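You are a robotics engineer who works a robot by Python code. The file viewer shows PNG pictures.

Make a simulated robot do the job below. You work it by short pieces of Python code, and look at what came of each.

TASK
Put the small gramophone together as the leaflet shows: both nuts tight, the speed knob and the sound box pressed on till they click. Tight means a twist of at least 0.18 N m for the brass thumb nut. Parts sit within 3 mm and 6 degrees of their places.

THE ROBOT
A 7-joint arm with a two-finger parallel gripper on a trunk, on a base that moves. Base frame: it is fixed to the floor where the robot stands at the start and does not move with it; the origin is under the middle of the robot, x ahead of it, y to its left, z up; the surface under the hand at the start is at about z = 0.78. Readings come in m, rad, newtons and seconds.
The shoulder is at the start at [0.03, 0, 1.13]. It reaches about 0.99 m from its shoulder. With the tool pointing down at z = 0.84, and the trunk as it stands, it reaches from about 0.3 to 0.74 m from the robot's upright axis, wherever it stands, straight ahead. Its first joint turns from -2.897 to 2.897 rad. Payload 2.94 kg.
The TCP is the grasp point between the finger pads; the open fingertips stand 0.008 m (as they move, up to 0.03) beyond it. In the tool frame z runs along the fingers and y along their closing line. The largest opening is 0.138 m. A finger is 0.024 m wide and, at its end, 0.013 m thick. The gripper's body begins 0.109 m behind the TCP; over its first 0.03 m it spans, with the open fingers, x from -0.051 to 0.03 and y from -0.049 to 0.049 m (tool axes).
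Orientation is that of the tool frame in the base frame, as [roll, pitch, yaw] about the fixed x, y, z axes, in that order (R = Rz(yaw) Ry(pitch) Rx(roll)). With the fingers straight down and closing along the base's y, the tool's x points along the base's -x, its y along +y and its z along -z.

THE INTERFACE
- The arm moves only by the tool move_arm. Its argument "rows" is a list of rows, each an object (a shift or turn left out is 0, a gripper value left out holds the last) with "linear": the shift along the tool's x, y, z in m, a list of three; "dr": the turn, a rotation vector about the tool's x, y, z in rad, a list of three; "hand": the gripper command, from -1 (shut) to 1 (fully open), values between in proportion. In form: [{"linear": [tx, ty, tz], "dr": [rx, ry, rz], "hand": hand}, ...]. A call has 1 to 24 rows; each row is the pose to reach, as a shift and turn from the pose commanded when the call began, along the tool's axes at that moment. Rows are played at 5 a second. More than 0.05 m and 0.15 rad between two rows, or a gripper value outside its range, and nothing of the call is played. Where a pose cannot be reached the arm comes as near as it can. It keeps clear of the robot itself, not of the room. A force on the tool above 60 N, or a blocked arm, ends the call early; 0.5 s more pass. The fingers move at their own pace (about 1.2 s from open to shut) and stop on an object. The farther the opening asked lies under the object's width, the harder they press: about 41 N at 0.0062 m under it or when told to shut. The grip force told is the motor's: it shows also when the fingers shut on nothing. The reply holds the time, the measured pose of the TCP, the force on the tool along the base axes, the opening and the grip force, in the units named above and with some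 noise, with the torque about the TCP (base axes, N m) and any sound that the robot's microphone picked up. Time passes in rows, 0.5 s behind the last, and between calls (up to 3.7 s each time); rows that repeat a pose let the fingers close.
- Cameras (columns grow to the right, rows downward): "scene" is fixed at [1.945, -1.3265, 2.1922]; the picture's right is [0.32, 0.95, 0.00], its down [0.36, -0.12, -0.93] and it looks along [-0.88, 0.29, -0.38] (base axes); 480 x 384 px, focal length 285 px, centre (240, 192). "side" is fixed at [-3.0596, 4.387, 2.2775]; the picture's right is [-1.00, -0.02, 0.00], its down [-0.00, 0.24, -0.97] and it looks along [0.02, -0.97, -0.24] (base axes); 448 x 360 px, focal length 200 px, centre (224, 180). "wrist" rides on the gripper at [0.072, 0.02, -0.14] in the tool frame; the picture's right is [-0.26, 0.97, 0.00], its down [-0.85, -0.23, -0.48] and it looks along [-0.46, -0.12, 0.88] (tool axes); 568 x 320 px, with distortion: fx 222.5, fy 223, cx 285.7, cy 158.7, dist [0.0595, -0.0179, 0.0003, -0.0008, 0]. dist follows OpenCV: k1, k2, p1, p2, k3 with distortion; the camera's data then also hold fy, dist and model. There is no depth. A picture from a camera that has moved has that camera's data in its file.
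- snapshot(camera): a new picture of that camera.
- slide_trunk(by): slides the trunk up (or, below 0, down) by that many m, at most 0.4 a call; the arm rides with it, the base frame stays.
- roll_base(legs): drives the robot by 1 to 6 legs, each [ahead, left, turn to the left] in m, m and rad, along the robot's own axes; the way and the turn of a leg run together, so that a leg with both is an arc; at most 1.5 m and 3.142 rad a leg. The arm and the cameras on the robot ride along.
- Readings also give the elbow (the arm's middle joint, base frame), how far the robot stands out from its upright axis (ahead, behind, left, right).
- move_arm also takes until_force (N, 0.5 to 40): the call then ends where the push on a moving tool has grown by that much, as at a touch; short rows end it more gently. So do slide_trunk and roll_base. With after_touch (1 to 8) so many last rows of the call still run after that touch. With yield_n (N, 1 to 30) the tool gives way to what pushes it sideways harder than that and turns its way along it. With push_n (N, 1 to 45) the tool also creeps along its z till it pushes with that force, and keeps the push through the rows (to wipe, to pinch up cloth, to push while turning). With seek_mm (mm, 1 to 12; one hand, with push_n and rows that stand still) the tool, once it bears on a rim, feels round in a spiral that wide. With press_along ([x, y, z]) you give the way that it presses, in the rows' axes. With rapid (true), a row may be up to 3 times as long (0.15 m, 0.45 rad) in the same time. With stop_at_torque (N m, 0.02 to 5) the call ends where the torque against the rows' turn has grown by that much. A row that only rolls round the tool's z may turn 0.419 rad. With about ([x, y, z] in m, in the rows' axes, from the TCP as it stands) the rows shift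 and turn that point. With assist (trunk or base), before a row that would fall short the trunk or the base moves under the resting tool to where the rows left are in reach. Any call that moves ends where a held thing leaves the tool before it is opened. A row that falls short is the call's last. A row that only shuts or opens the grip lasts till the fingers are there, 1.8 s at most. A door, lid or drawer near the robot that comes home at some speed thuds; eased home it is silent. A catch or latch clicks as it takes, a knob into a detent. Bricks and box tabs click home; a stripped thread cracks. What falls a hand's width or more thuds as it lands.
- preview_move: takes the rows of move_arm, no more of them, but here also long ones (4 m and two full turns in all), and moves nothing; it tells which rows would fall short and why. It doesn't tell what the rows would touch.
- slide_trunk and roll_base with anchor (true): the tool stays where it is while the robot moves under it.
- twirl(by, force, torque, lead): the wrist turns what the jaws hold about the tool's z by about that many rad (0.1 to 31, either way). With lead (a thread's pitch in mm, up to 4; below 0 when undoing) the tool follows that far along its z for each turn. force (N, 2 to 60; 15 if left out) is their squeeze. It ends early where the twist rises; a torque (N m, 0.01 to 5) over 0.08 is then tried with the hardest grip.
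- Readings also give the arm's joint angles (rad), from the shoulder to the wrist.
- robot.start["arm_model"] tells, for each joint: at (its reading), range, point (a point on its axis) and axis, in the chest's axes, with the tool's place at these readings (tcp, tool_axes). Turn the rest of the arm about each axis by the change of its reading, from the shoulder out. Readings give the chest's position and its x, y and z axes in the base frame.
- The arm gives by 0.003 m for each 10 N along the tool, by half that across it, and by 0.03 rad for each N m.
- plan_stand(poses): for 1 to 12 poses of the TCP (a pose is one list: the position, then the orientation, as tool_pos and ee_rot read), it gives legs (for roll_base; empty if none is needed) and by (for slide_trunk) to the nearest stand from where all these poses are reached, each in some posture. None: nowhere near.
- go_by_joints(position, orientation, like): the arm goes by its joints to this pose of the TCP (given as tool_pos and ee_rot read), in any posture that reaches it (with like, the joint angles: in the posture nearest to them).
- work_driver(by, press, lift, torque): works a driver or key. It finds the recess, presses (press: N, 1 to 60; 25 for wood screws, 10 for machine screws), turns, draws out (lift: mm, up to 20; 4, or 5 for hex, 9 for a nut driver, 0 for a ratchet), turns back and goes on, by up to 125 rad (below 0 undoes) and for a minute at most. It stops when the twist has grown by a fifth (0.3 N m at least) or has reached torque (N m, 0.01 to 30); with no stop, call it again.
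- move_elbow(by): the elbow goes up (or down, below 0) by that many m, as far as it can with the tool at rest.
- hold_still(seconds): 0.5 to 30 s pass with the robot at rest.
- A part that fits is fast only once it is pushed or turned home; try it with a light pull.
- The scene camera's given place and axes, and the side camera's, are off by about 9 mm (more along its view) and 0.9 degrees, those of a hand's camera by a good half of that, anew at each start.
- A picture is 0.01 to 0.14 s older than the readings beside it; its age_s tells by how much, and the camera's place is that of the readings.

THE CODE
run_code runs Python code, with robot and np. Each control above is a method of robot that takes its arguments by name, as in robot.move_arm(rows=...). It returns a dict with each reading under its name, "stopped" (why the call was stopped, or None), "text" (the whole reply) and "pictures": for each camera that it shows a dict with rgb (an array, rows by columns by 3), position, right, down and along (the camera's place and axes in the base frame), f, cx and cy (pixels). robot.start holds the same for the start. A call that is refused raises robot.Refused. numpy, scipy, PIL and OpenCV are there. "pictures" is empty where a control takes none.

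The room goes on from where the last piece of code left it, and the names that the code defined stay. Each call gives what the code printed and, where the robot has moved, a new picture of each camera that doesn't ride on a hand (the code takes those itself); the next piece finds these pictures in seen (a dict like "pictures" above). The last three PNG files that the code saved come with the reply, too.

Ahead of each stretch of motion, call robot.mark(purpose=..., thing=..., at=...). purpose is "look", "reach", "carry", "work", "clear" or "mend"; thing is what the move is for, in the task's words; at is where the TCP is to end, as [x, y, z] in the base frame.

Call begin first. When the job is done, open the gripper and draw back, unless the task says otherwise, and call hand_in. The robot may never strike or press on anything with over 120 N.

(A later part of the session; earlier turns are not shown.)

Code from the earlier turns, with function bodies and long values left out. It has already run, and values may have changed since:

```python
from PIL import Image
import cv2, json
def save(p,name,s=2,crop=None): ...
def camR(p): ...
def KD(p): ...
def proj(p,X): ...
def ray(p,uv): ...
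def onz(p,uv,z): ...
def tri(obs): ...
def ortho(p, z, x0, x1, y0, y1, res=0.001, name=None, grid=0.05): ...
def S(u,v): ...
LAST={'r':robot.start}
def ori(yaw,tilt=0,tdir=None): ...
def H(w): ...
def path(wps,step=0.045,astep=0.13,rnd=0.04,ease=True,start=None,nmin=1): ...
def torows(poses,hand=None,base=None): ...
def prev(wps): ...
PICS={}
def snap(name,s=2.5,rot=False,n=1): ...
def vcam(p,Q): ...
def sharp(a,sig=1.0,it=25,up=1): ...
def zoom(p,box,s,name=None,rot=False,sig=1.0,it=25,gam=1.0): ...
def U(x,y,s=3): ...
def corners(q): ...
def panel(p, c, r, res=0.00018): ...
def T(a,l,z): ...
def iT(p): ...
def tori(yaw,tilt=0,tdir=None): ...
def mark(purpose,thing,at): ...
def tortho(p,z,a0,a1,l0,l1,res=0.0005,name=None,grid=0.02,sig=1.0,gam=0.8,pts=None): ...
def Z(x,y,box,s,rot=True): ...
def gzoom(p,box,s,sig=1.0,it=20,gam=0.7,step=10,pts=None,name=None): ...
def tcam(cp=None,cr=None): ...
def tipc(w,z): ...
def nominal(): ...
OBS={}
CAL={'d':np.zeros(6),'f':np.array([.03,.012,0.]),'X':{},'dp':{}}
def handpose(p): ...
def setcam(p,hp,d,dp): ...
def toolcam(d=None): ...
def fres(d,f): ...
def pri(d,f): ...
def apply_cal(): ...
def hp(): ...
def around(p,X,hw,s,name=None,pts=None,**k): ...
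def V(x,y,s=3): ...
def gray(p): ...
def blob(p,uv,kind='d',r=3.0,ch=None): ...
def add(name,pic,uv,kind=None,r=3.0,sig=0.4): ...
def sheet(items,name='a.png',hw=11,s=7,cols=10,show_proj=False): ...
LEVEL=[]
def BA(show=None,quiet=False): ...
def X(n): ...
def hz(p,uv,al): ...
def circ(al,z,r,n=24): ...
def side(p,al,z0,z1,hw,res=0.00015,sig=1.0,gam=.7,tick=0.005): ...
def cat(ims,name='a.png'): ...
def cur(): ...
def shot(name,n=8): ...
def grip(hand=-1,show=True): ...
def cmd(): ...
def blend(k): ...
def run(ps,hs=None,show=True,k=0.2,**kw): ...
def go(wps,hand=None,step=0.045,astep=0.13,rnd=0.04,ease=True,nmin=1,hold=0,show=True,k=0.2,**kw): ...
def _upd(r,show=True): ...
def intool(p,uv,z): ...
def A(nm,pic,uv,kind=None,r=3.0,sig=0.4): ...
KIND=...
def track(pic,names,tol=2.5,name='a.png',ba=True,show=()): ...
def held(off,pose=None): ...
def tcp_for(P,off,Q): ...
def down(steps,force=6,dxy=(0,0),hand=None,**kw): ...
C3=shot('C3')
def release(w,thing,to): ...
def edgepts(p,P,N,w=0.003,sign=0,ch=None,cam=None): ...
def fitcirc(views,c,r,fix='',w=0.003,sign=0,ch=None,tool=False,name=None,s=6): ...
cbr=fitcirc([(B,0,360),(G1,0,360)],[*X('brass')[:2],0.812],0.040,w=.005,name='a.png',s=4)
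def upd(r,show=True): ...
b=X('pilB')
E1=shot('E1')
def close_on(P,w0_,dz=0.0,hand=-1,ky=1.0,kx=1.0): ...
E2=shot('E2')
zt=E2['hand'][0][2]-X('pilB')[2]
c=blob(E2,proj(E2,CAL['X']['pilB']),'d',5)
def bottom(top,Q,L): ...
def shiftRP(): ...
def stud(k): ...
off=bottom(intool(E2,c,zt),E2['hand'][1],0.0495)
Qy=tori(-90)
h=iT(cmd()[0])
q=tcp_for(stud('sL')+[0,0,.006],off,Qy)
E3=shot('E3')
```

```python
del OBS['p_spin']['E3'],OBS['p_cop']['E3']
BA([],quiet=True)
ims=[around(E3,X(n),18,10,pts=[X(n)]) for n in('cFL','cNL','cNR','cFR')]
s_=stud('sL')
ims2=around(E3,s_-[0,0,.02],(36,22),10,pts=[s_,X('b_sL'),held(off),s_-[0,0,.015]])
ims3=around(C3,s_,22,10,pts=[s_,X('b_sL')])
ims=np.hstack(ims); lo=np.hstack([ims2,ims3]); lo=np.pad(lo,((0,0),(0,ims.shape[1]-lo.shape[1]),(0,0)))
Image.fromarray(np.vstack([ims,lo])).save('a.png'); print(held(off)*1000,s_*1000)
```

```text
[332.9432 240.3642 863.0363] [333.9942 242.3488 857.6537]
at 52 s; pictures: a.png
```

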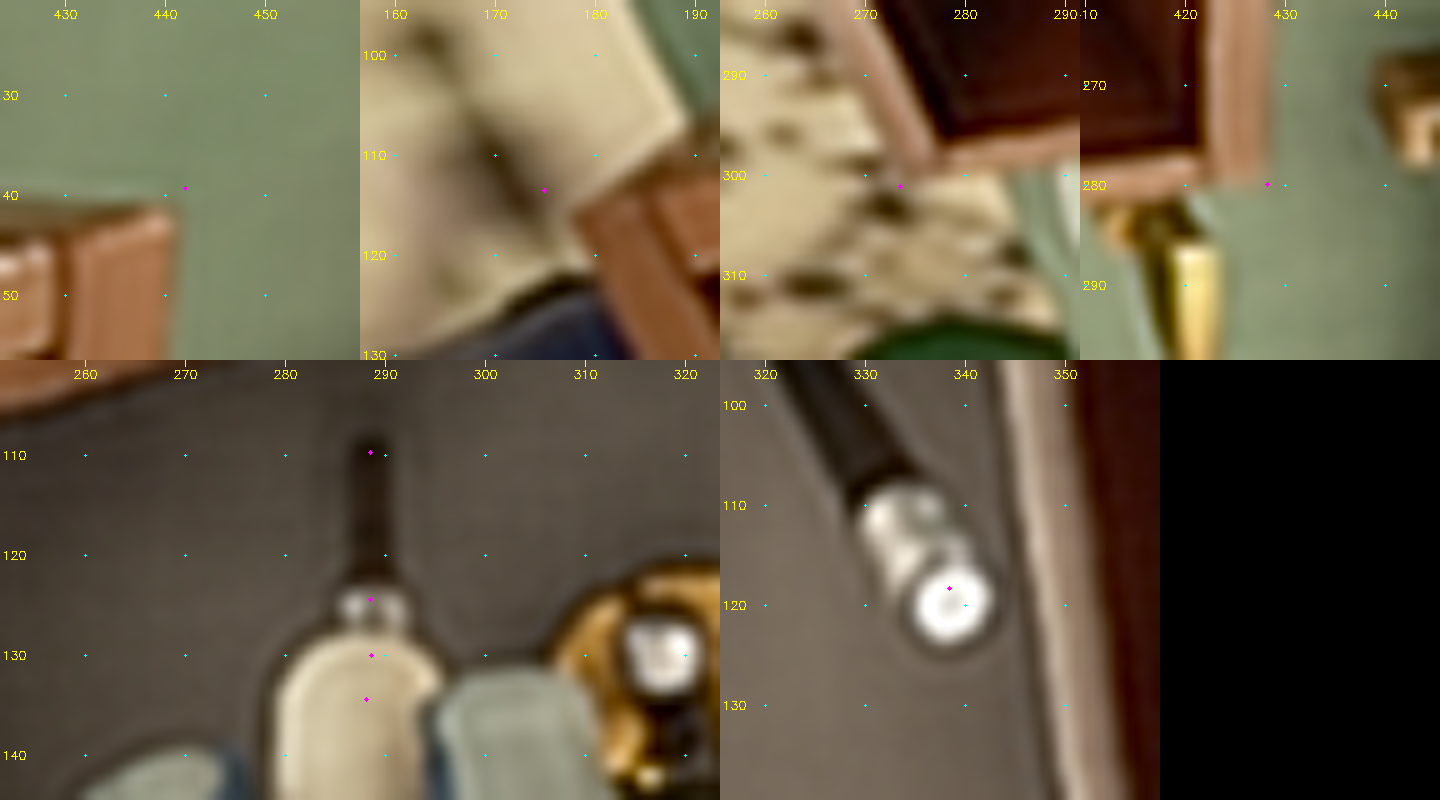

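```python
for n,uv in [('cFL',(441.3,41.3)),('cNL',(177.3,115.8)),('cNR',(275.3,300.8)),('cFR',(428.2,280.0)),('b_sL',(288.6,109.5))]: add(n,'E3',uv,sig=.6)
OBS['cFL']['C1']=(OBS['cFL']['C1'][0]+[0,-1.2],1.0); del OBS['cFL']['B']
add('sL','C3',(338.4,119.8),sig=.4); add('sL','C2',(323.8,94.5),sig=.5)
track('C3',['p_spin','p_cop','p_brs','p_bar'],name='a.png',show=['sL','cFL','cNL','cNR','cFR','b_sL'])
print(held(off)*1000,stud('sL')*1000)
```

```text
sL        [334.4 242.1 858. ] sd [0.5 0.4 1.1] B:0.1 C1:0.1 C3:0.1 C2:0.1
cFL       [461.4 283.3 863.2] sd [0.8 0.6 1.1] C1:1.4 E3:0.3
cNL       [242.7 283.6 863.2] sd [0.6 0.7 1.1] B:1.0 E3:0.4
cNR       [243.9 -14.5 863.2] sd [0.8 1.3 1.1] C1:0.7 E3:0.9
cFR       [461.8 -15.1 863.3] sd [1.  1.  1.1] C1:0.3 w0:0.7 E3:0.2
b_sL      [334.4 242.2 793. ] sd [0.5 0.4 1.1] C1:0.5 E3:0.6
C3 hand [360.8 203.3 856.5] z [0.0029 0.0008] res {'p_spin': 0.1, 'p_cop': 0.1, 'p_brs': 0.0, 'p_bar': 0.1}
[332.6103 240.8721 862.8937] [334.0464 242.2995 858.0486]
at 52 s; pictures: a.png
```

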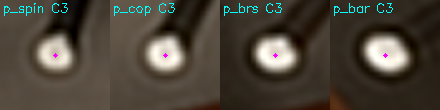

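```python
e=(stud('sL')+X('sL'))/2-held(off); print(e*1000)
mark('carry','pillar',cmd()[0]-[0,0,0.073])
r=down([1,1.3,1.5,1.5,1.5,2,3]+[5]*11+[3,2,1.5,1.3,1.2,1.2],force=6,dxy=e[:2])
print(held(off)*1000)
```

```text
[ 1.636   1.3386 -4.8451]
t55.0 F [0.9, 0.1, 0.9] T [0.0, -0.02, 0.01] w 0.0154 g 41.0 | stop: stopped in row 11: the force on the tool changed by as much as was asked; the commanded pose now lies on the row's line, as far along as the tool got 
    at [334.5 242.9 901.1] meas-cmd mm [-0.9 -0.5 54.6] mrad [-4.  1.  6.] F(table) [ 0.9 -0.1  0.9]
    went down 21.8 of 77.0
[334.4659 242.6763 841.0596]
at 55 s; pictures: scene, side
```

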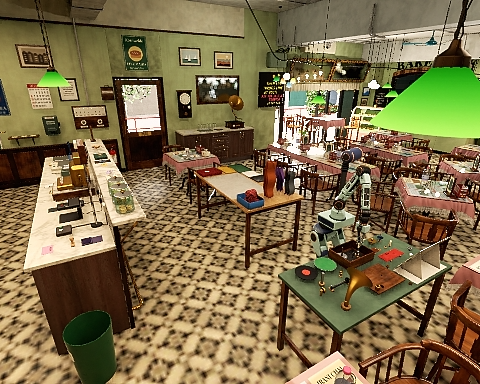

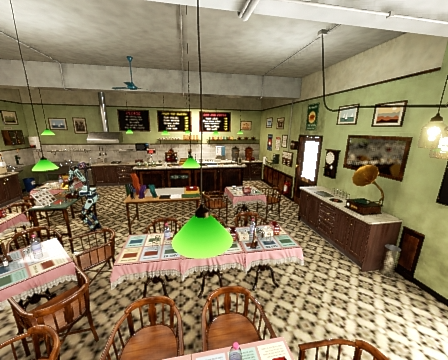

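```python
E4=shot('E4')
s_=X('sL')
a=around(E4,s_-[0,0,.03],(36,42),10,pts=[s_,X('b_sL'),held(off),s_-[0,0,.015]])
b=around(E3,s_-[0,0,.02],(36,42),10,pts=[s_,X('b_sL'),s_-[0,0,.015]])
cat([a,b]); print(intool(E4,blob(E4,c,'d',5),zt)*1000)
```

```text
E4 hand [335.  242.3 900.5] yaw -89.6 z [-0.0018 -0.0054]
[-0.0839 -0.2141 10.5407]
at 55 s; pictures: a.png
```

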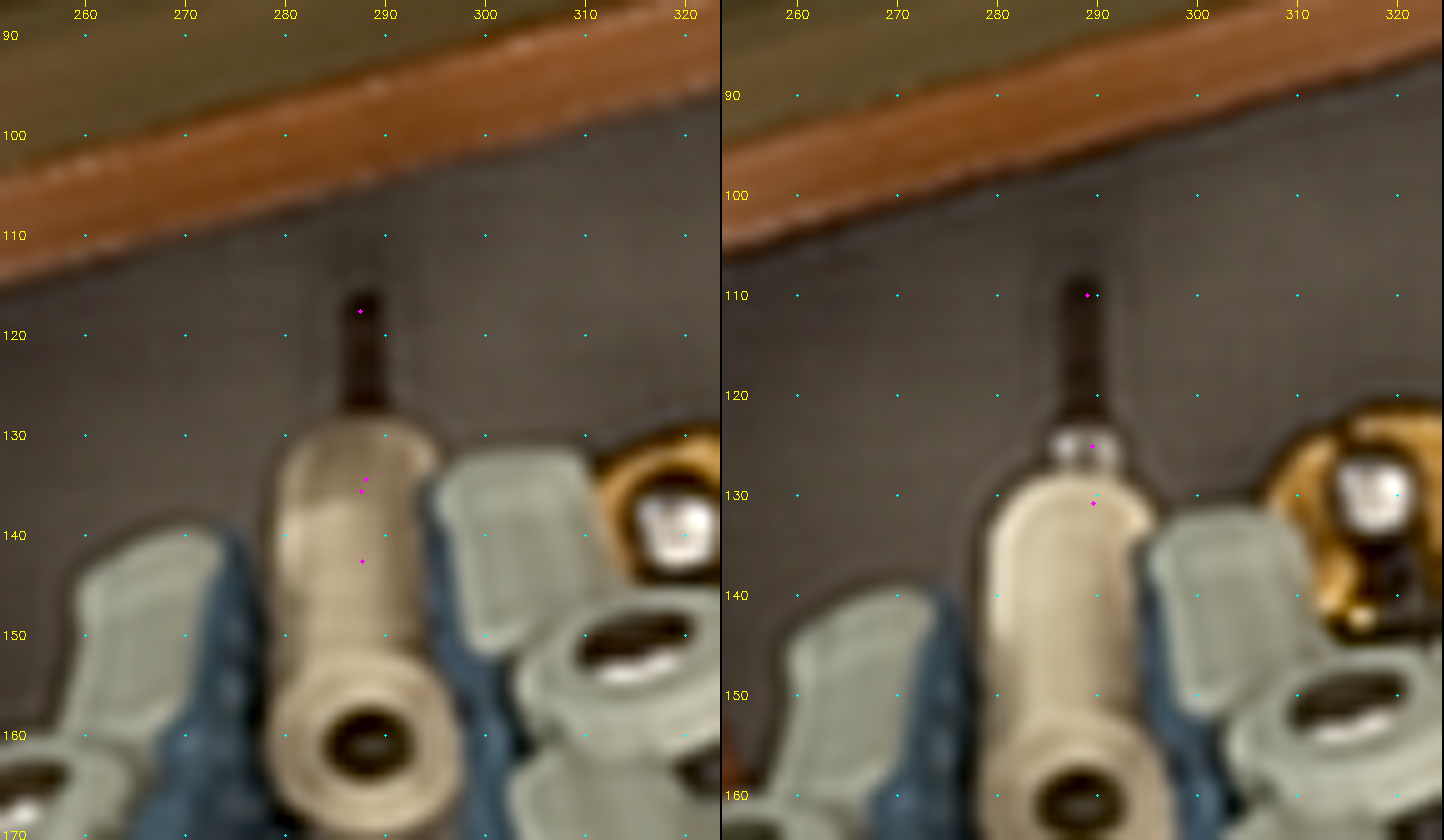

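```python
def seek(push=8,mm=2,n=2):
    a,Q=cmd(); z0=cur()[0].copy()
    r=run([(a,Q)]*n,None,push_n=push,seek_mm=mm); print('    moved',(iT(cur()[0]-z0)*1000).round(1)); return r
mark('work','pillar',cmd()[0]-[0,0,0.051])
r=seek(8,2)
print(held(off)*1000)
```

```text
t65.7 F [0.0, -0.1, 1.2] T [0.0, -0.02, -0.03] w 0.0154 g 40.7 | stop: stopped in row 2: it sank and bears again, or is held from two sides; the commanded pose is now the measured one the tool went since the first touch: [0.0001, -0.0017, -0.0509]
    at [335.1 241.5 849.8] meas-cmd mm [  0.5  -1.3 -51.3] mrad [40. -7. -4.] F(table) [-0.  -1.5  3.6]
    moved [  0.1  -0.8 -50.7]
[335.4329 243.7438 789.8005]
at 66 s; pictures: scene, side
```

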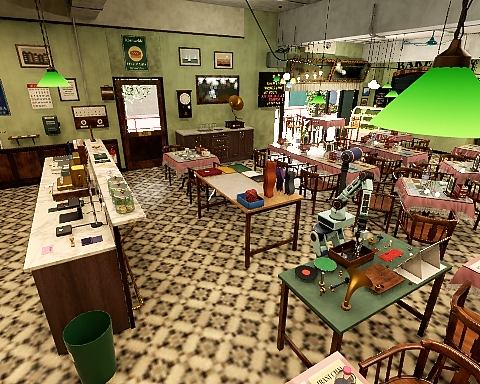

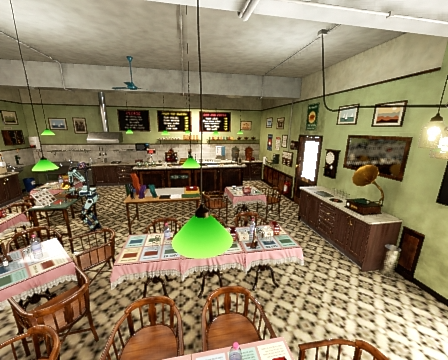

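```python
E5=shot('E5'); a1=around(E5,X('sL'),(60,50),6,pts=[X('sL'),X('p_gov')])
h=iT(cmd()[0]); b=X('pilA')
release(0.030,'pillar',T(h[0],h[1],0.92))
mark('reach','pillar',T(b[0],b[1],0.843))
go([(T(h[0],h[1],0.935),Qy),(T(b[0],b[1]-0.01,0.925),Qy),(T(b[0],b[1],0.875),Qy),(T(b[0],b[1],0.843),Qy)],hand=H(0.032),rnd=0.03)
F1=shot('F1')
cat([a1,gzoom(F1,(100,40,568,320),2.15,step=20)],'b.png')
KIND.update(pilA=('d',3.5))
track('F1',['pilA','brass','copper','rh_brs','rh_cop','rh_sR','rh_spin','rh_sL','nut1'],show=['pilA'])
```

```text
E5 hand [335.4 240.8 849.4] yaw -89.9 z [0.0037 0.035 ]
t69.4 F [0.4, 0.1, -1.0] T [0.0, -0.01, -0.04] w 0.032 g 0.0 | stop: None 
    at [393.1 603.  842.1] meas-cmd mm [ 0.8 -0.5 -0.9] mrad [1. 1. 1.] F(table) [ 0.4  0.  -1. ]
F1 hand [393.1 601.6 841.9] yaw -89.9 z [-0.0013  0.0003]
skip brass [3.2 6.3]
pilA      [392.3 603.5 831.8] sd [0.4 0.4 0.8] D1:0.3 B:0.3 E1:0.3 F1:0.2
F1 hand [393.  602.  841.9] z [-0.0011 -0.0007] res {'pilA': 0.2, 'rh_brs': 0.1, 'rh_cop': 0.1, 'rh_sR': 0.1, 'rh_spin': 0.1, 'rh_sL': 0.3, 'nut1': 0.2}
at 69 s; pictures: scene, side, b.png, a.png
```

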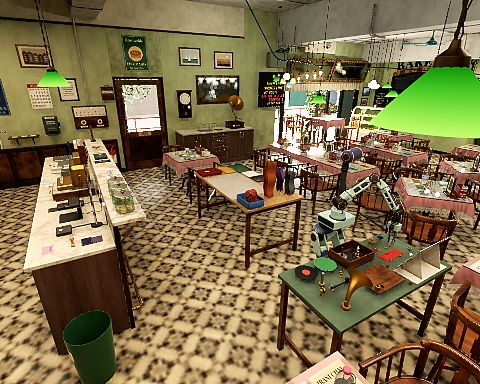

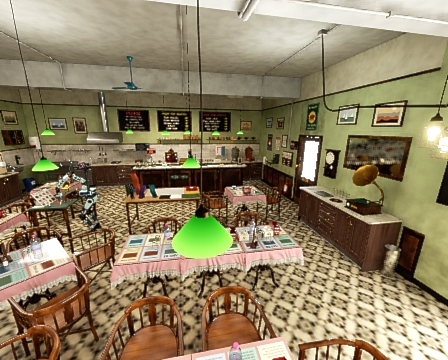

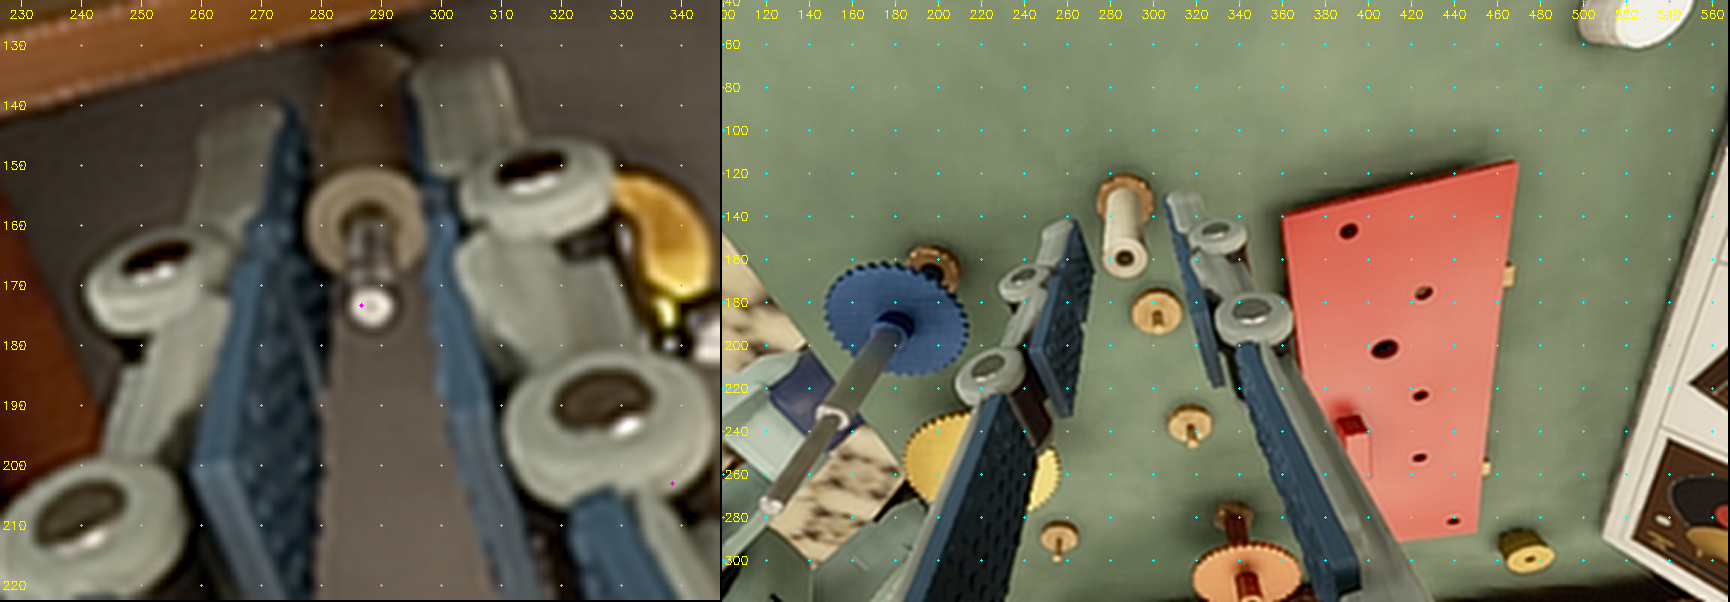

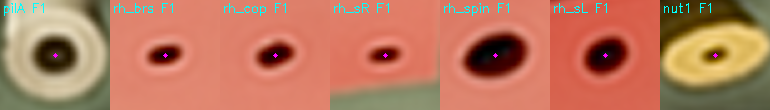

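```python
def onx(uv,x):
    c=toolcam(); v=ray(c,uv); return c['position']+v*(x-c['position'][0])/v[0]
for nm,uv in [('k1',(313,155)),('k1out',(325,152)),('k2',(324,194)),('k2out',(342,193)),('k1L',(255,167)),('k1Lout',(245,172))]: print(nm,(onx(uv,0.014)*1000).round(1))
mark('reach','pillar',T(*X('pilA')[:2],0.843))
close_on(X('pilA'),0.032,dz=0.001)
F2=shot('F2')
track('F2',['rh_brs','rh_cop','rh_sR','rh_spin','rh_sL','nut1'],name=None)
zt=F2['hand'][0][2]-X('pilA')[2]; c=blob(F2,proj(F2,CAL['X']['pilA']),'d',5); top=intool(F2,c,zt); print(top*1000)
off=bottom(top,F2['hand'][1],0.0495); OBS['pilA_old']=OBS.pop('pilA'); CAL['X']['pilA_old']=CAL['X']['pilA']
Qz=tori(-82); h=iT(cmd()[0]); q=tcp_for(stud('sR')+[0,0,.006],off,Qz)
mark('carry','pillar',q-[0,0,0.073])
go([(T(h[0],h[1],0.885),Qy),(T(h[0],h[1]-0.03,0.965),Qy),(q+[0,0,0.04],Qz),(q,Qz)],rnd=0.022)
F3=shot('F3')
gzoom(F3,(0,0,568,320),2.5,step=20,name='b.png')
track('F3',['p_cop','p_brs','tt'],show=['p_brs'])
print('bore',held(off)*1000,stud('sR')*1000)
```

```text
k1 [ 14.   18.9 -15. ]
k1out [ 14.   26.1 -14.9]
k2 [ 14.   19.9 -52.7]
k2out [ 14.   27.6 -54.5]
k1L [ 14.  -18.2 -12.7]
k1Lout [ 14.  -24.3 -16. ]
offset in tool [ 1.5 -0.7 10.1]
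t71.1 F [0.2, 0.1, 0.2] T [0.0, -0.01, 0.02] w 0.0152 g 40.6 | stop: None 
    at [392.  604.3 844. ] meas-cmd mm [ 0.3 -0.7  0.2] mrad [1. 0. 1.] F(table) [-0.1  0.2  0. ]
F2 hand [392.7 604.5 843. ] yaw -89.9 z [-0.0009  0.    ]
F2 hand [392.4 604.1 843.3] z [-0.0007 -0.0005] res {'rh_brs': 0.1, 'rh_cop': 0.1, 'rh_sR': 0.2, 'rh_spin': 0.1, 'rh_sL': 0.3, 'nut1': 0.0}
[-0.4131  0.0355 11.6719]
t75.0 F [0.1, -0.6, -0.4] T [0.01, -0.01, -0.01] w 0.0152 g 40.7 | stop: None 
    at [381.4  33.4 924.4] meas-cmd mm [-1.   1.4 -0.8] mrad [-5.  3. -3.] F(table) [-0.  -0.6 -0.4]
F3 hand [381.9  32.2 923.9] yaw -82.2 z [-0.002  -0.0052]
skip tt [-3.1  2.3]
p_brs     [363.7  92.5 849.9] sd [0.5 0.4 0.8] B:0.1 C1:0.1 C2:0.1 C3:0.1 F3:0.1
F3 hand [381.9  32.6 923.8] z [-0.0021 -0.005 ] res {'p_brs': 0.1}
bore [381.8453  31.9162 862.6678] [382.563   31.3972 857.9685]
at 75 s; pictures: scene, side, b.png, a.png
```

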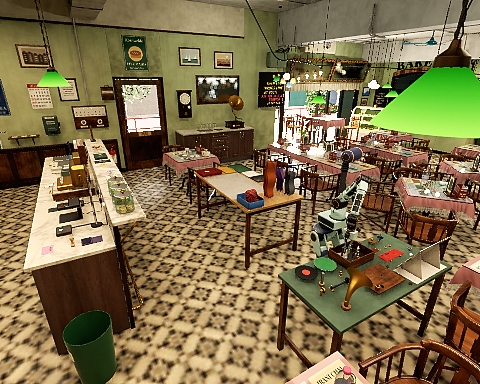

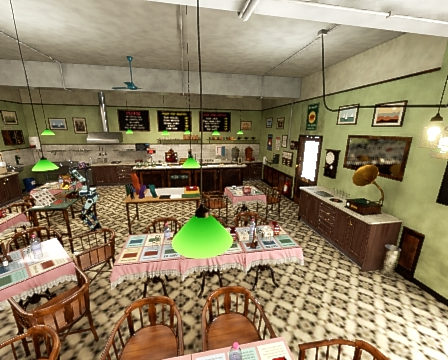

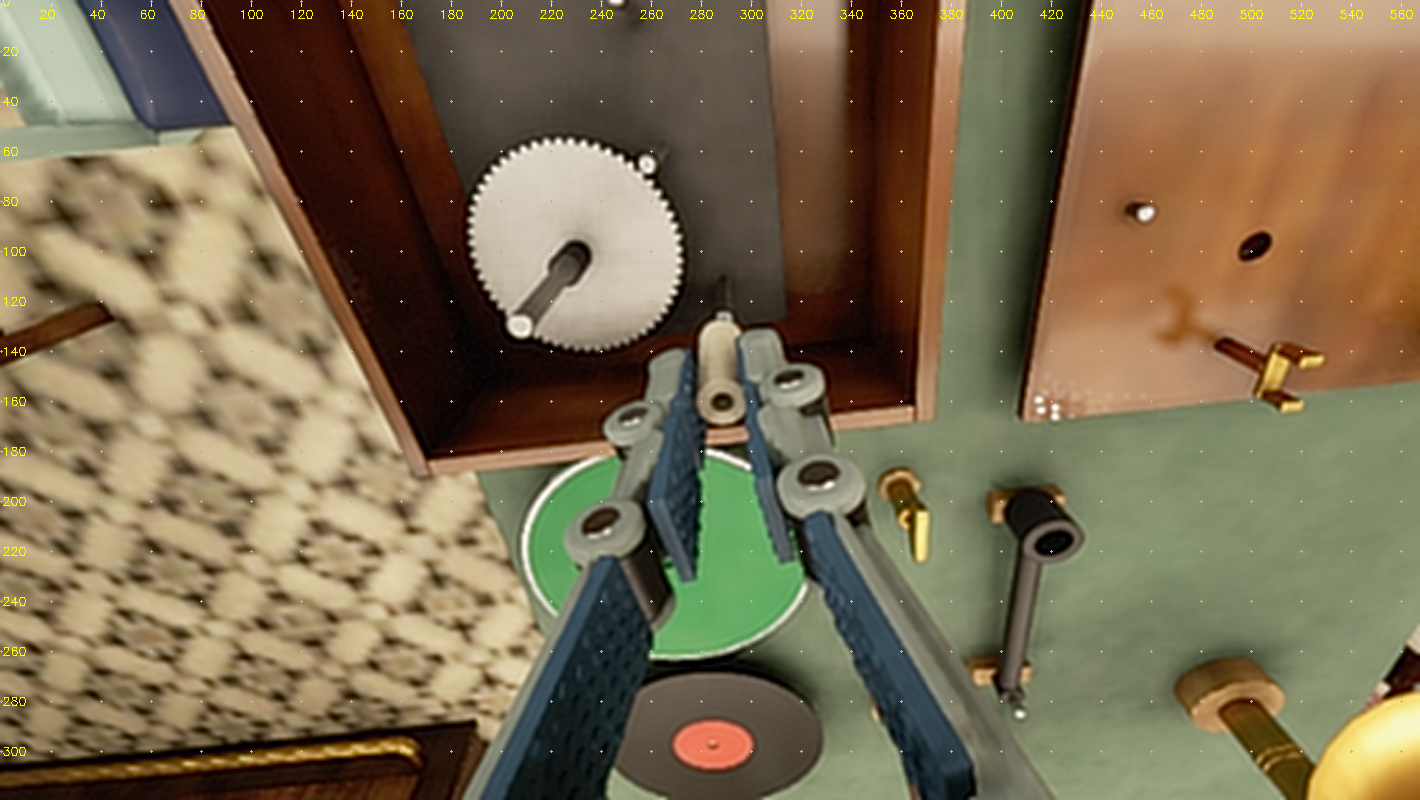

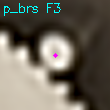

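```python
new=[]
for pic,uv in [('F3',V(1144,212,2.5)),('B',U(1487,287)),('D3',V(791,632,2.5)),('E3',V(1212,526,2.5))]: A('kpin',pic,uv,'b',3.5,.5)
for pic,uv,r in [('F3',V(1255,245,2.5),9),('B',U(1473,232),4.5),('D3',V(772,678,2.5),4.5),('E3',V(1301,529,2.5),6),('w0',V(877,279,2.5),3.5)]: A('bh_brk',pic,uv,'d',r)
A('btip','F3',V(520,326,2.5),sig=.6);A('btip','E3',V(798,715,2.5),'b',4)
A('rec','F3',V(713,744,2.5),sig=.7);A('rec','w0',V(369,167,2.5),sig=.6);A('rec','D3',V(20,473,2.5),sig=.8)
A('p_brs','F3',(258.3,64.7),sig=.5)
LEVEL.append(('bh_spin','bh_brk','bh_cup'))
KIND.update(kpin=('b',3.5),bh_brk=('d',4.5),btip=('b',4.5))
sheet(new,'b.png',cols=14,s=5)
BA(['kpin','bh_brk','bh_spin','btip','rec','p_bar','sR'])
s_=stud('sR'); print(held(off)*1000,s_*1000)
around(F3,s_-[0,0,.02],(36,30),10,'a.png',pts=[s_,[s_[0],s_[1],.79],held(off),s_-[0,0,.015]]);
```

```text
cal [  6.03   1.61   7.78   6.84 -10.45   4.45  28.71  11.81   0.67] sd [0.4 0.3 0.5 0.9 1.3 1.  0.7 0.2 0.2] rms 0.34
kpin      [557.3  42.  815.5] sd [1.  0.6 1.1] F3:0.1 B:0.2 D3:0.2 E3:0.1
bh_brk    [611.9  18.2 806.2] sd [0.9 0.6 0.9] F3:0.0 B:0.1 D3:0.1 E3:0.0 w0:0.2
bh_spin   [637.1 134.2 806.3] sd [0.9 0.6 0.9] C1:0.1 B:0.1 w0:0.2
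btip      [321.8  56.4 894.6] sd [0.5 0.9 1.1] F3:0.1 E3:0.1
rec       [ 327.7 -337.3  801.7] sd [1.1 2.3 2. ] F3:0.3 w0:0.1 D3:0.2
p_bar     [322.5  58.  827.9] sd [0.5 0.6 0.8] C1:0.1 C2:0.0 C3:0.1
sR        [382.4  32.2 857.9] sd [1.1 1.  1.1] C1:0.3
[381.6259  31.4995 862.9234] [382.6643  31.5812 857.9021]
at 75 s; pictures: b.png, a.png
```

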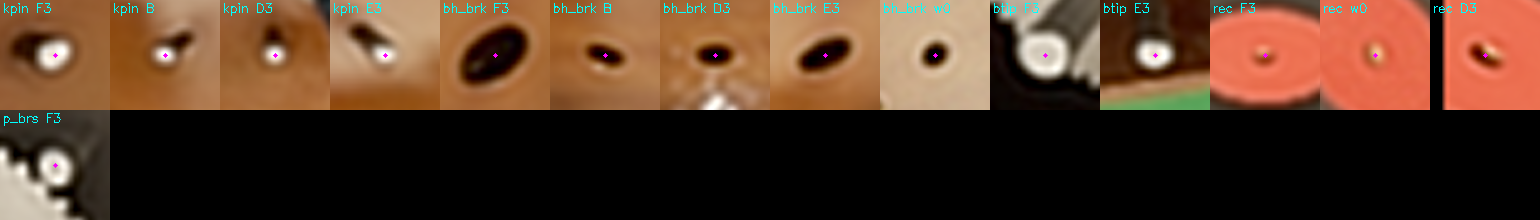

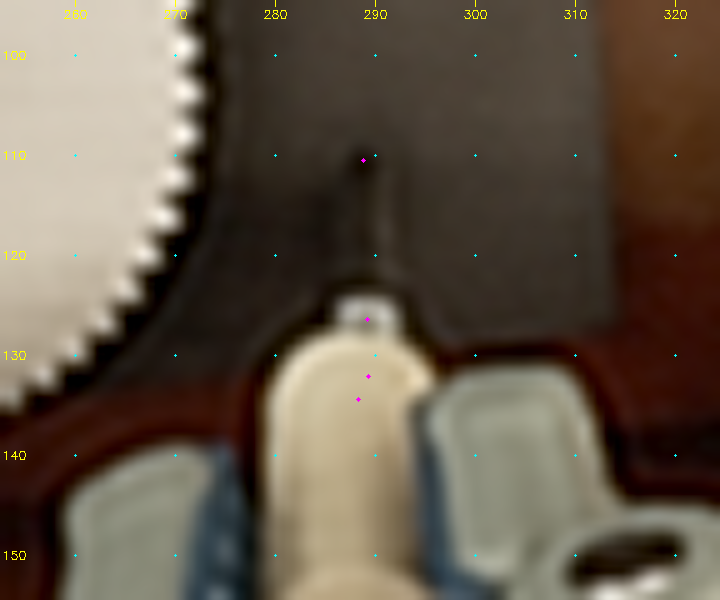

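```python
e=(stud('sR')*2+X('sR'))/3-held(off); print(e*1000)
r=down([2,2,2,3,4,3,2,1.5,1.5,1.5,2,3]+[5]*7+[4.5,3,2,1.5,1.5],force=7,dxy=e[:2])
print(held(off)*1000)
```

```text
[ 0.9464  0.2881 -5.0214]
t78.1 F [0.9, -0.3, 0.9] T [0.01, -0.03, -0.01] w 0.0152 g 40.5 | stop: stopped in row 13: the force on the tool changed by as much as was asked; the commanded pose now lies on the row's line, as far along as the tool got 
    at [381.9  32.7 901.9] meas-cmd mm [-1.3  0.1 51.9] mrad [-4.  2. -5.] F(table) [ 0.8 -0.5  0.9]
    went down 22.2 of 75.0
[381.8005  32.0068 840.7311]
at 78 s; pictures: scene, side
```

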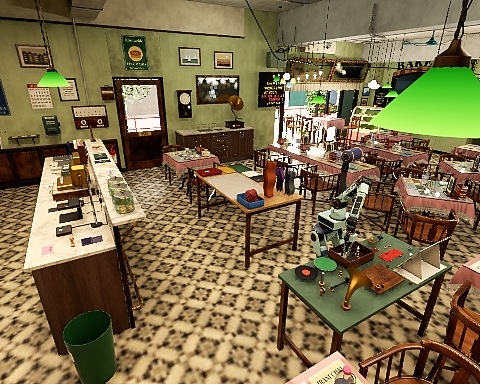

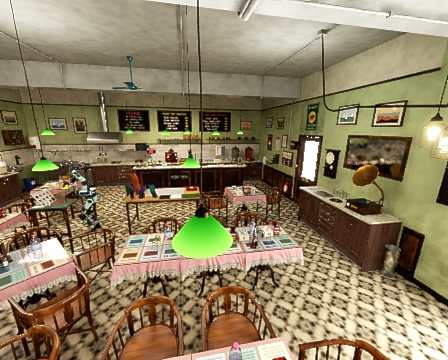

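```python
mark('work','pillar',cmd()[0]-[0,0,0.051])
r=seek(8,1.5)
print(held(off)*1000)
F4=shot('F4'); around(F4,X('sR'),(90,60),5,'a.png',pts=[X('sR'),X('p_brs'),X('btip')]);
```

```text
t86.7 F [0.2, -0.5, 0.4] T [0.02, 0.0, -0.01] w 0.0152 g 40.8 | stop: stopped in row 2: it sank and bears again, or is held from two sides; the commanded pose is now the measured one the tool went since the first touch: [0.0019, -0.0004, -0.0508]
    at [384.2  31.4 851.4] meas-cmd mm [  2.3  -1.3 -50.5] mrad [ 1. 22. -1.] F(table) [ 0.  -0.3  3.9]
    moved [  2.3  -1.3 -50.5]
[382.7239  30.7879 790.2477]
F4 hand [384.1  30.8 851. ] yaw -82.3 z [-0.025  -0.0043]
at 87 s; pictures: scene, side, a.png
```

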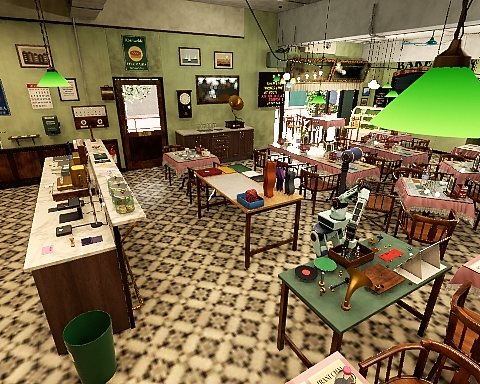

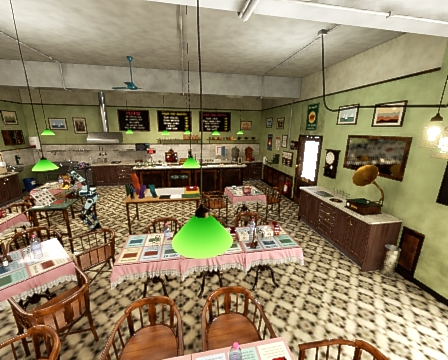

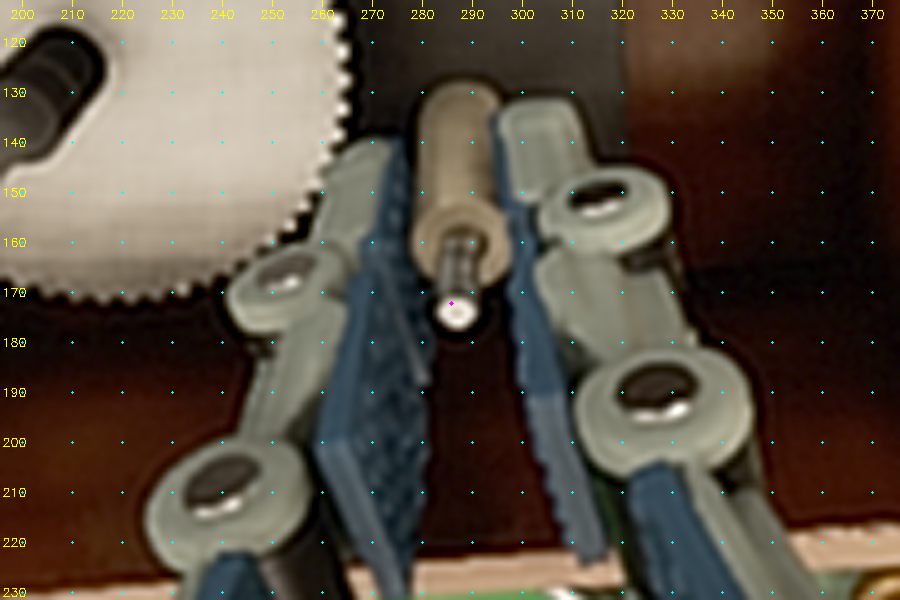

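```python
add('sR','F4',(286.7,174.0),sig=.4); add('sL','E5',(288.5,173.5),sig=.4)
Q0_=tori(0)
h=iT(cmd()[0]); b=X('brass')
release(0.028,'pillar',T(h[0],h[1],0.95))
mark('reach','brass gear',T(b[0],b[1],0.845))
go([(T(h[0],h[1],0.965),Qz),(T(b[0]+.01,b[1]-0.02,0.935),tori(-3)),(T(b[0],b[1],0.88),Q0_),(T(b[0],b[1],0.8455),Q0_)],hand=H(0.03),rnd=0.03)
H1=shot('H1')
gzoom(H1,(0,0,568,320),2.5,step=20,name='b.png')
track('H1',['brass','copper','rh_bar','rh_brs','rh_cop','rh_sR','rh_spin','rh_sL','nut1'],show=['brass','sR','sL'])
```

```text
t91.2 F [0.3, 0.7, -0.1] T [0.02, 0.02, 0.04] w 0.0298 g 0.0 | stop: None 
    at [287.5 492.8 846.2] meas-cmd mm [-0.  -1.   0.7] mrad [ 1. -1.  1.] F(table) [ 0.4  0.6 -0.1]
H1 hand [287.7 493.1 845.1] yaw 0.1 z [0.002  0.0005]
skip copper [-2.6 -0.1]
brass     [287.4 493.6 830.4] sd [0.3 0.4 0.7] B:0.0 G1:0.0 E1:0.1 E2:0.1 H1:0.2
sR        [382.8  31.2 857.7] sd [0.6 0.8 0.9] C1:0.7 F4:0.1
sL        [334.7 241.9 857.7] sd [0.3 0.4 0.9] B:0.1 C1:0.2 C3:0.1 C2:0.2 E5:0.2
H1 hand [288.2 493.3 845.3] z [ 0.0021 -0.0003] res {'brass': 0.2, 'rh_bar': 0.7, 'rh_brs': 0.2, 'rh_cop': 0.2, 'rh_sR': 0.1, 'rh_spin': 0.2, 'rh_sL': 1.8}
at 91 s; pictures: scene, side, b.png, a.png
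```

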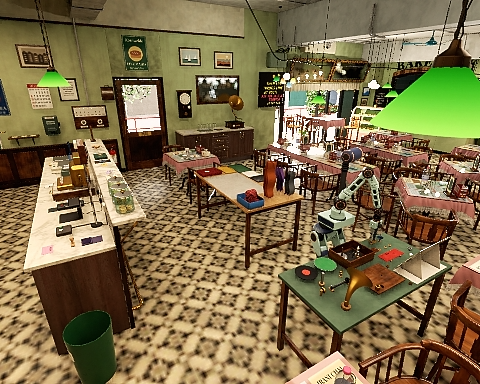

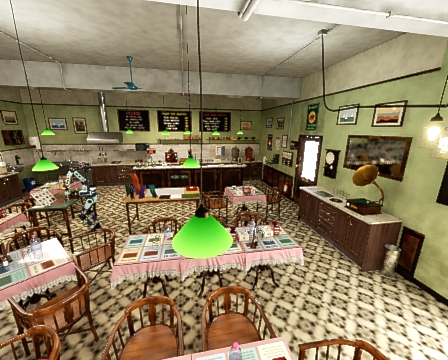

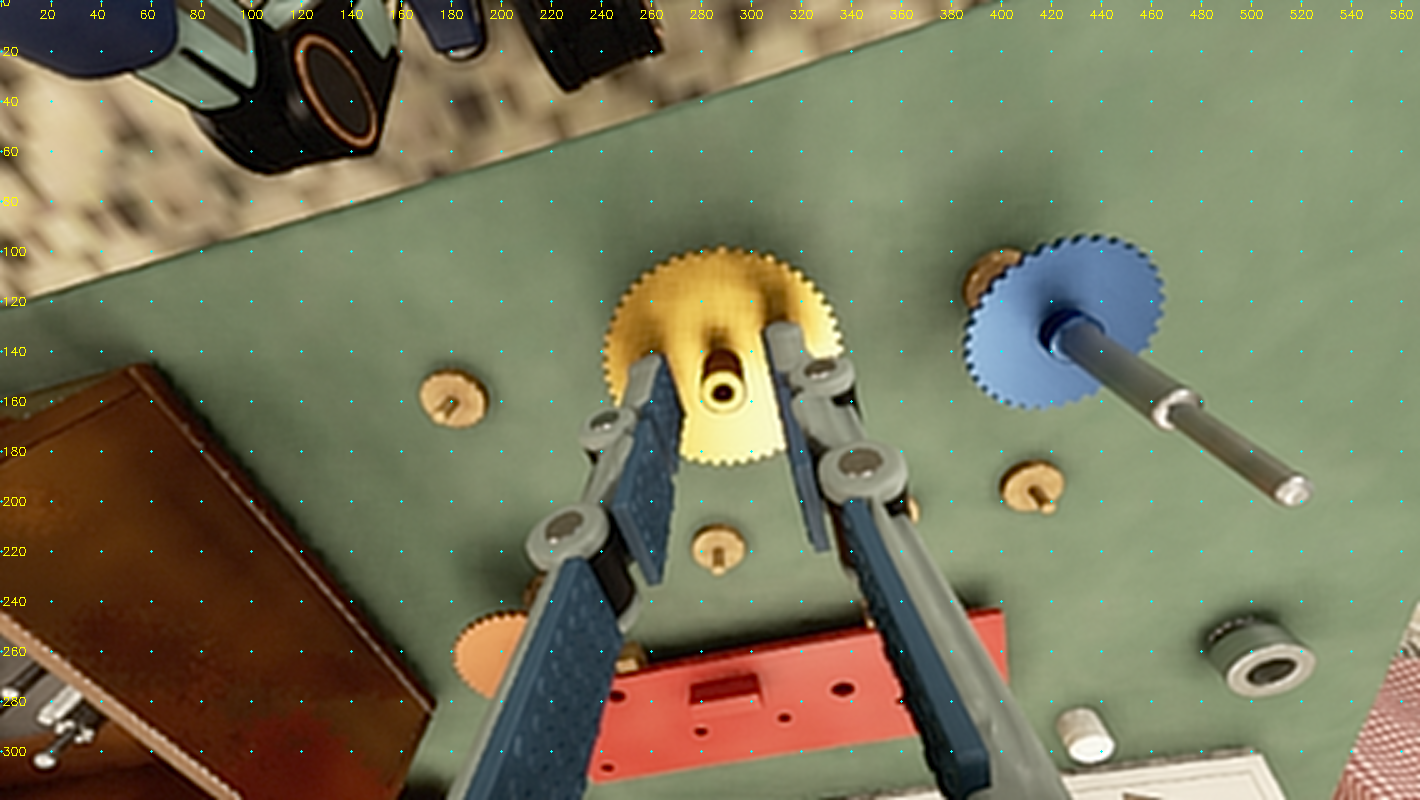

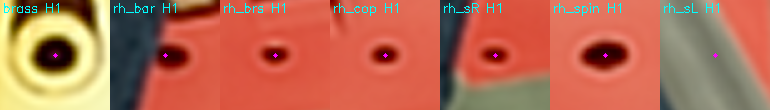

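```python
del OBS['rh_sL']['H1'],OBS['rh_bar']['H1']
def fmask(w,grow=6):
    m=np.zeros((320,568),np.uint8); c=toolcam(); tz=0.029 if w<.07 else 0.029-0.021*((w-.04)/.1)**2
    for s in(-1,1):
        for (y0,y1,z0),(y2,y3,z1) in [((w/2,w/2+.014,tz),(w/2,w/2+.022,tz-.04)),((w/2,w/2+.022,tz-.04),(w/2,w/2+.024,tz-.095)),((w/2,w/2+.024,tz-.085),(.008,.04,-.115))]:
            P=np.array([[x,s*y,z] for x in(-.014,.015) for y,z in((y0,z0),(y1,z0),(y2,z1),(y3,z1))])
            uv=proj(c,P); uv=uv[np.isfinite(uv).all(1)]
            if len(uv)>2: cv2.fillConvexPoly(m,cv2.convexHull(uv.astype(np.int32)),1)
    return cv2.dilate(m,cv2.getStructuringElement(cv2.MORPH_ELLIPSE,(2*grow+1,2*grow+1)))
_track=track
def track(pic,names,**k):
    p=PICS[pic]; m=fmask(p['w']); ok=[]
    for n in names:
        c=proj(p,CAL['X'][n])
        if np.all(np.isfinite(c)) and 5<c[0]<562 and 5<c[1]<314 and not m[int(c[1]),int(c[0])]: ok.append(n)
    return _track(pic,ok,**k)
BA(['brass'],quiet=True)
mark('reach','brass gear',T(*X('brass')[:2],0.845))
close_on(X('brass'),0.030)
H2=shot('H2')
track('H2',['rh_brs','rh_cop','rh_sR','rh_spin'],name=None)
zt=H2['hand'][0][2]-X('brass')[2]; c=blob(H2,proj(H2,CAL['X']['brass']),'d',4.5); top=intool(H2,c,zt); print(top*1000)
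zw=H2['hand'][0][2]-cbr[2]
ct=fitcirc([(H2,-100,100)],[0,0,zw],cbr[3],fix='z',ch=(1,0,0),sign=-1,tool=True)
off=bottom(top,H2['hand'][1],X('brass')[2]-0.782); OBS['brass_old']=OBS.pop('brass'); CAL['X']['brass_old']=CAL['X']['brass']
h=iT(cmd()[0]); q=tcp_for(X('p_brs')+[0,0,.006],off,Q0_)
mark('carry','brass gear',q-[0,0,0.066])
go([(T(h[0],h[1],0.89),Q0_),(T(h[0]+.02,h[1]-0.04,0.95),Q0_),(q+T(0.008,0.02,0.032),Q0_),(q+[0,0,0.01],Q0_),(q,Q0_)],rnd=0.022)
H3=shot('H3')
im=gzoom(H3,(0,0,568,320),2.5,step=20); m=cv2.resize(fmask(H3['w'],0+1),None,fx=2.5,fy=2.5,interpolation=cv2.INTER_NEAREST)
cv2.drawContours(im,cv2.findContours(m,cv2.RETR_LIST,cv2.CHAIN_APPROX_SIMPLE)[0],-1,(255,0,255),1); Image.fromarray(im).save('b.png')
KIND.update(sL=('b',3.5),sR=('b',3.5))
track('H3',['p_spin','p_cop','p_gov','tt','nut1','btip','kpin','bh_brk','bh_spin','rh_bar','rh_sR'],show=['p_brs','btip'])
ct2=fitcirc([(H3,-100,100)],[0,0,zw],cbr[3],fix='z',ch=(1,0,-1),sign=-1,tool=True)
print(intool(H3,blob(H3,c,'d',4.5),zt)*1000,off*1000,'bore',held(off)*1000)
```

```text
brass     [287.5 493.6 830.5] sd [0.3 0.4 0.7] B:0.0 G1:0.0 E1:0.0 E2:0.1 H1:0.1
offset in tool [ 0.7  0.4 15. ]
t92.8 F [0.1, -1.1, -0.2] T [-0.05, -0.02, 0.02] w 0.0141 g 40.9 | stop: None 
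    at [286.9 494.1 846.1] meas-cmd mm [0.1 0.2 0.5] mrad [ 0. -2.  1.] F(table) [ 0.2 -0.3  0.1]
H2 hand [286.6 493.5 845.7] yaw 0.1 z [0.0034 0.0001]
H2 hand [286.6 493.5 845.7] z [0.0034 0.0001] res {}
[-1.0576 -0.4049 15.2178]
circle [-0.45 -0.29 33.02 38.35] mad 0.48 78
t95.9 F [-0.2, 0.2, -1.5] T [0.01, -0.04, 0.03] w 0.0141 g 40.7 | stop: None 
    at [361.8  92.8 918.4] meas-cmd mm [-1.2 -0.1 -1.1] mrad [ 1. -2.  1.] F(table) [-0.2  0.2 -1.5]
H3 hand [361.8  92.6 918. ] yaw 0.1 z [ 0.0022 -0.0001]
p_brs     [363.9  92.5 849.8] sd [0.4 0.4 0.7] B:0.1 C1:0.1 C2:0.1 C3:0.1 F3:0.2
btip      [322.4  57.1 895.3] sd [0.4 0.5 0.9] F3:0.4 E3:0.4 H3:0.2
H3 hand [361.6  92.9 918.7] z [0.0032 0.0011] res {'p_spin': 0.1, 'p_cop': 0.1, 'p_gov': 0.1, 'tt': 0.1, 'nut1': 0.2, 'btip': 0.2, 'rh_bar': 0.0, 'rh_sR': 0.1}
circle [-1.58  0.15 33.02 38.9 ] mad 0.35 76
[-1.0118 -0.33   15.2178] [-0.891  -0.4049 63.6713] bore [362.723   92.5785 855.0747]
at 96 s; pictures: scene, side, b.png, a.png
```

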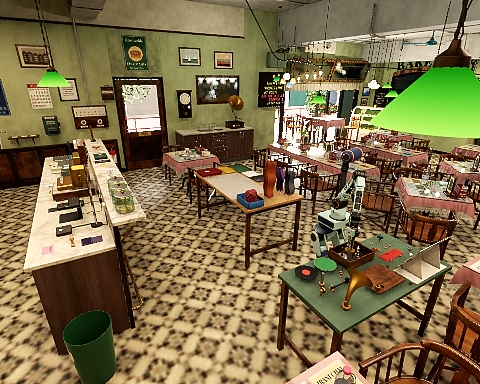

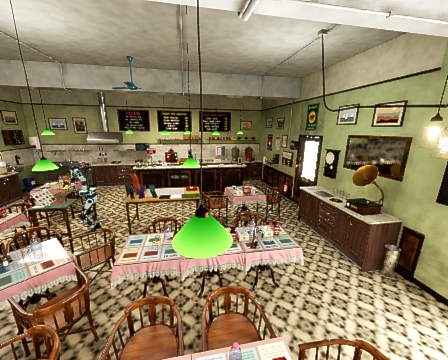

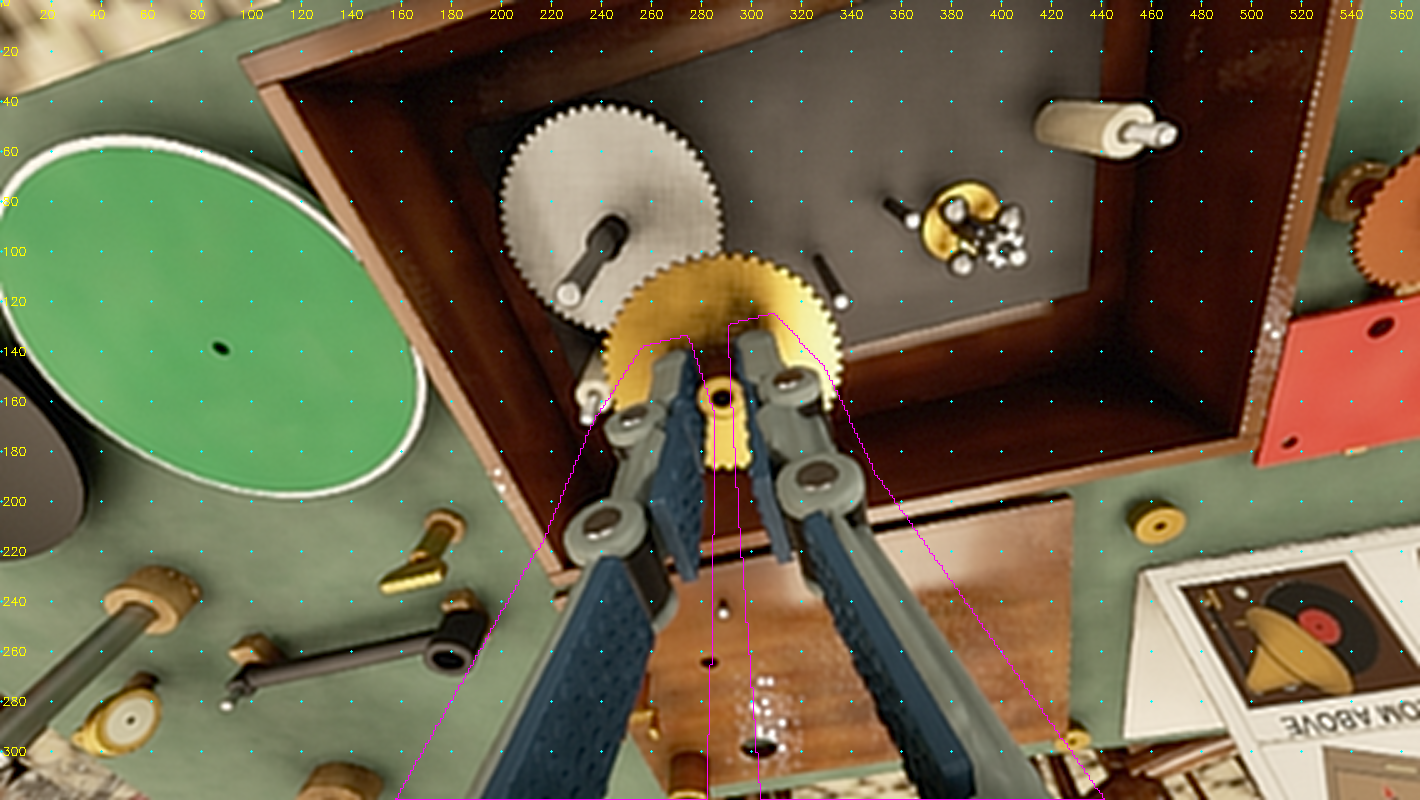

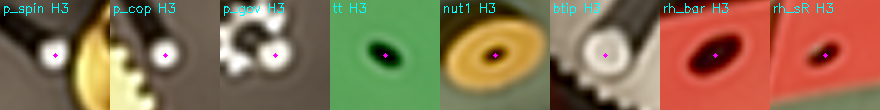

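```python
off[1]=-0.0002
e=X('p_brs')-held(off); print(e*1000)
r=down([1.5,1.5,1.5,1.5,1.5,1.5,2]+[4.7]*10+[3,2,1.5,1.2,1.2,1.2,1.2],force=6,dxy=e[:2])
print(held(off)*1000)
```

```text
[ 1.1598 -0.2646 -5.2941]
t101.5 F [-0.1, -0.8, 0.2] T [0.0, -0.01, -0.01] w 0.0141 g 40.6 | stop: stopped in row 24: the force on the tool changed by as much as was asked; the commanded pose now lies on the row's line, as far along as the tool got 
    at [363.5  93.7 852.8] meas-cmd mm [-0.4  1.1  2.8] mrad [ 0. -2.  1.] F(table) [-0.3 -0.8  0.2]
    went down 65.9 of 69.3
[364.4993  93.5536 789.1305]
at 101 s; pictures: scene, side
```

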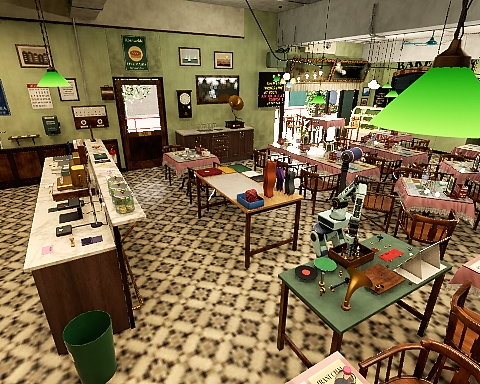

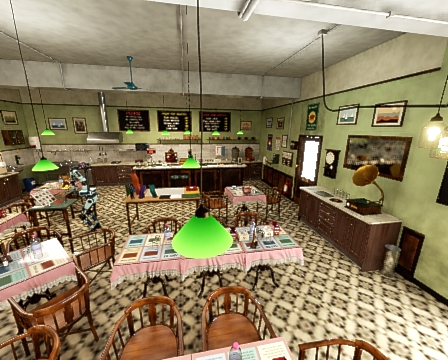

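```python
h=iT(cmd()[0]); b=X('copper')
release(0.028,'brass gear',T(h[0],h[1],0.93))
mark('reach','copper gear',T(b[0],b[1],0.849))
go([(T(h[0],h[1],0.935),Q0_),(T(b[0],b[1],0.935),Q0_),(T(b[0],b[1],0.875),Q0_),(T(b[0],b[1],0.849),Q0_)],hand=H(0.03),rnd=0.03)
I1=shot('I1')
gzoom(I1,(0,0,568,320),2.5,step=20,name='b.png')
track('I1',['copper','rh_bar','rh_brs','rh_cop','rh_sR','rh_spin','rh_sL','rh_gov','nut1','p_gov','p_cop','p_brs','btip'],show=['copper'])
```

```text
t104.8 F [-0.2, 0.4, 2.8] T [0.0, 0.0, 0.04] w 0.0299 g 0.3 | stop: None 
    at [401.7 370.3 848.2] meas-cmd mm [-0.7 -3.4 -0.8] mrad [ 2.  1. -0.] F(table) [-0.1  0.4  2.8]
I1 hand [402.  370.1 848. ] yaw -0.0 z [0.001  0.0009]
copper    [402.4 373.6 830.4] sd [0.3 0.4 0.6] C1:0.0 G1:0.0 C2:0.0 E1:0.1 E2:0.0 I1:0.1
I1 hand [401.5 370.8 848.1] z [0.0012 0.0008] res {'copper': 0.1, 'rh_cop': 0.1, 'rh_spin': 0.4, 'rh_sL': 0.4, 'rh_gov': 0.1, 'p_gov': 0.1}
at 105 s; pictures: scene, side, b.png, a.png
```

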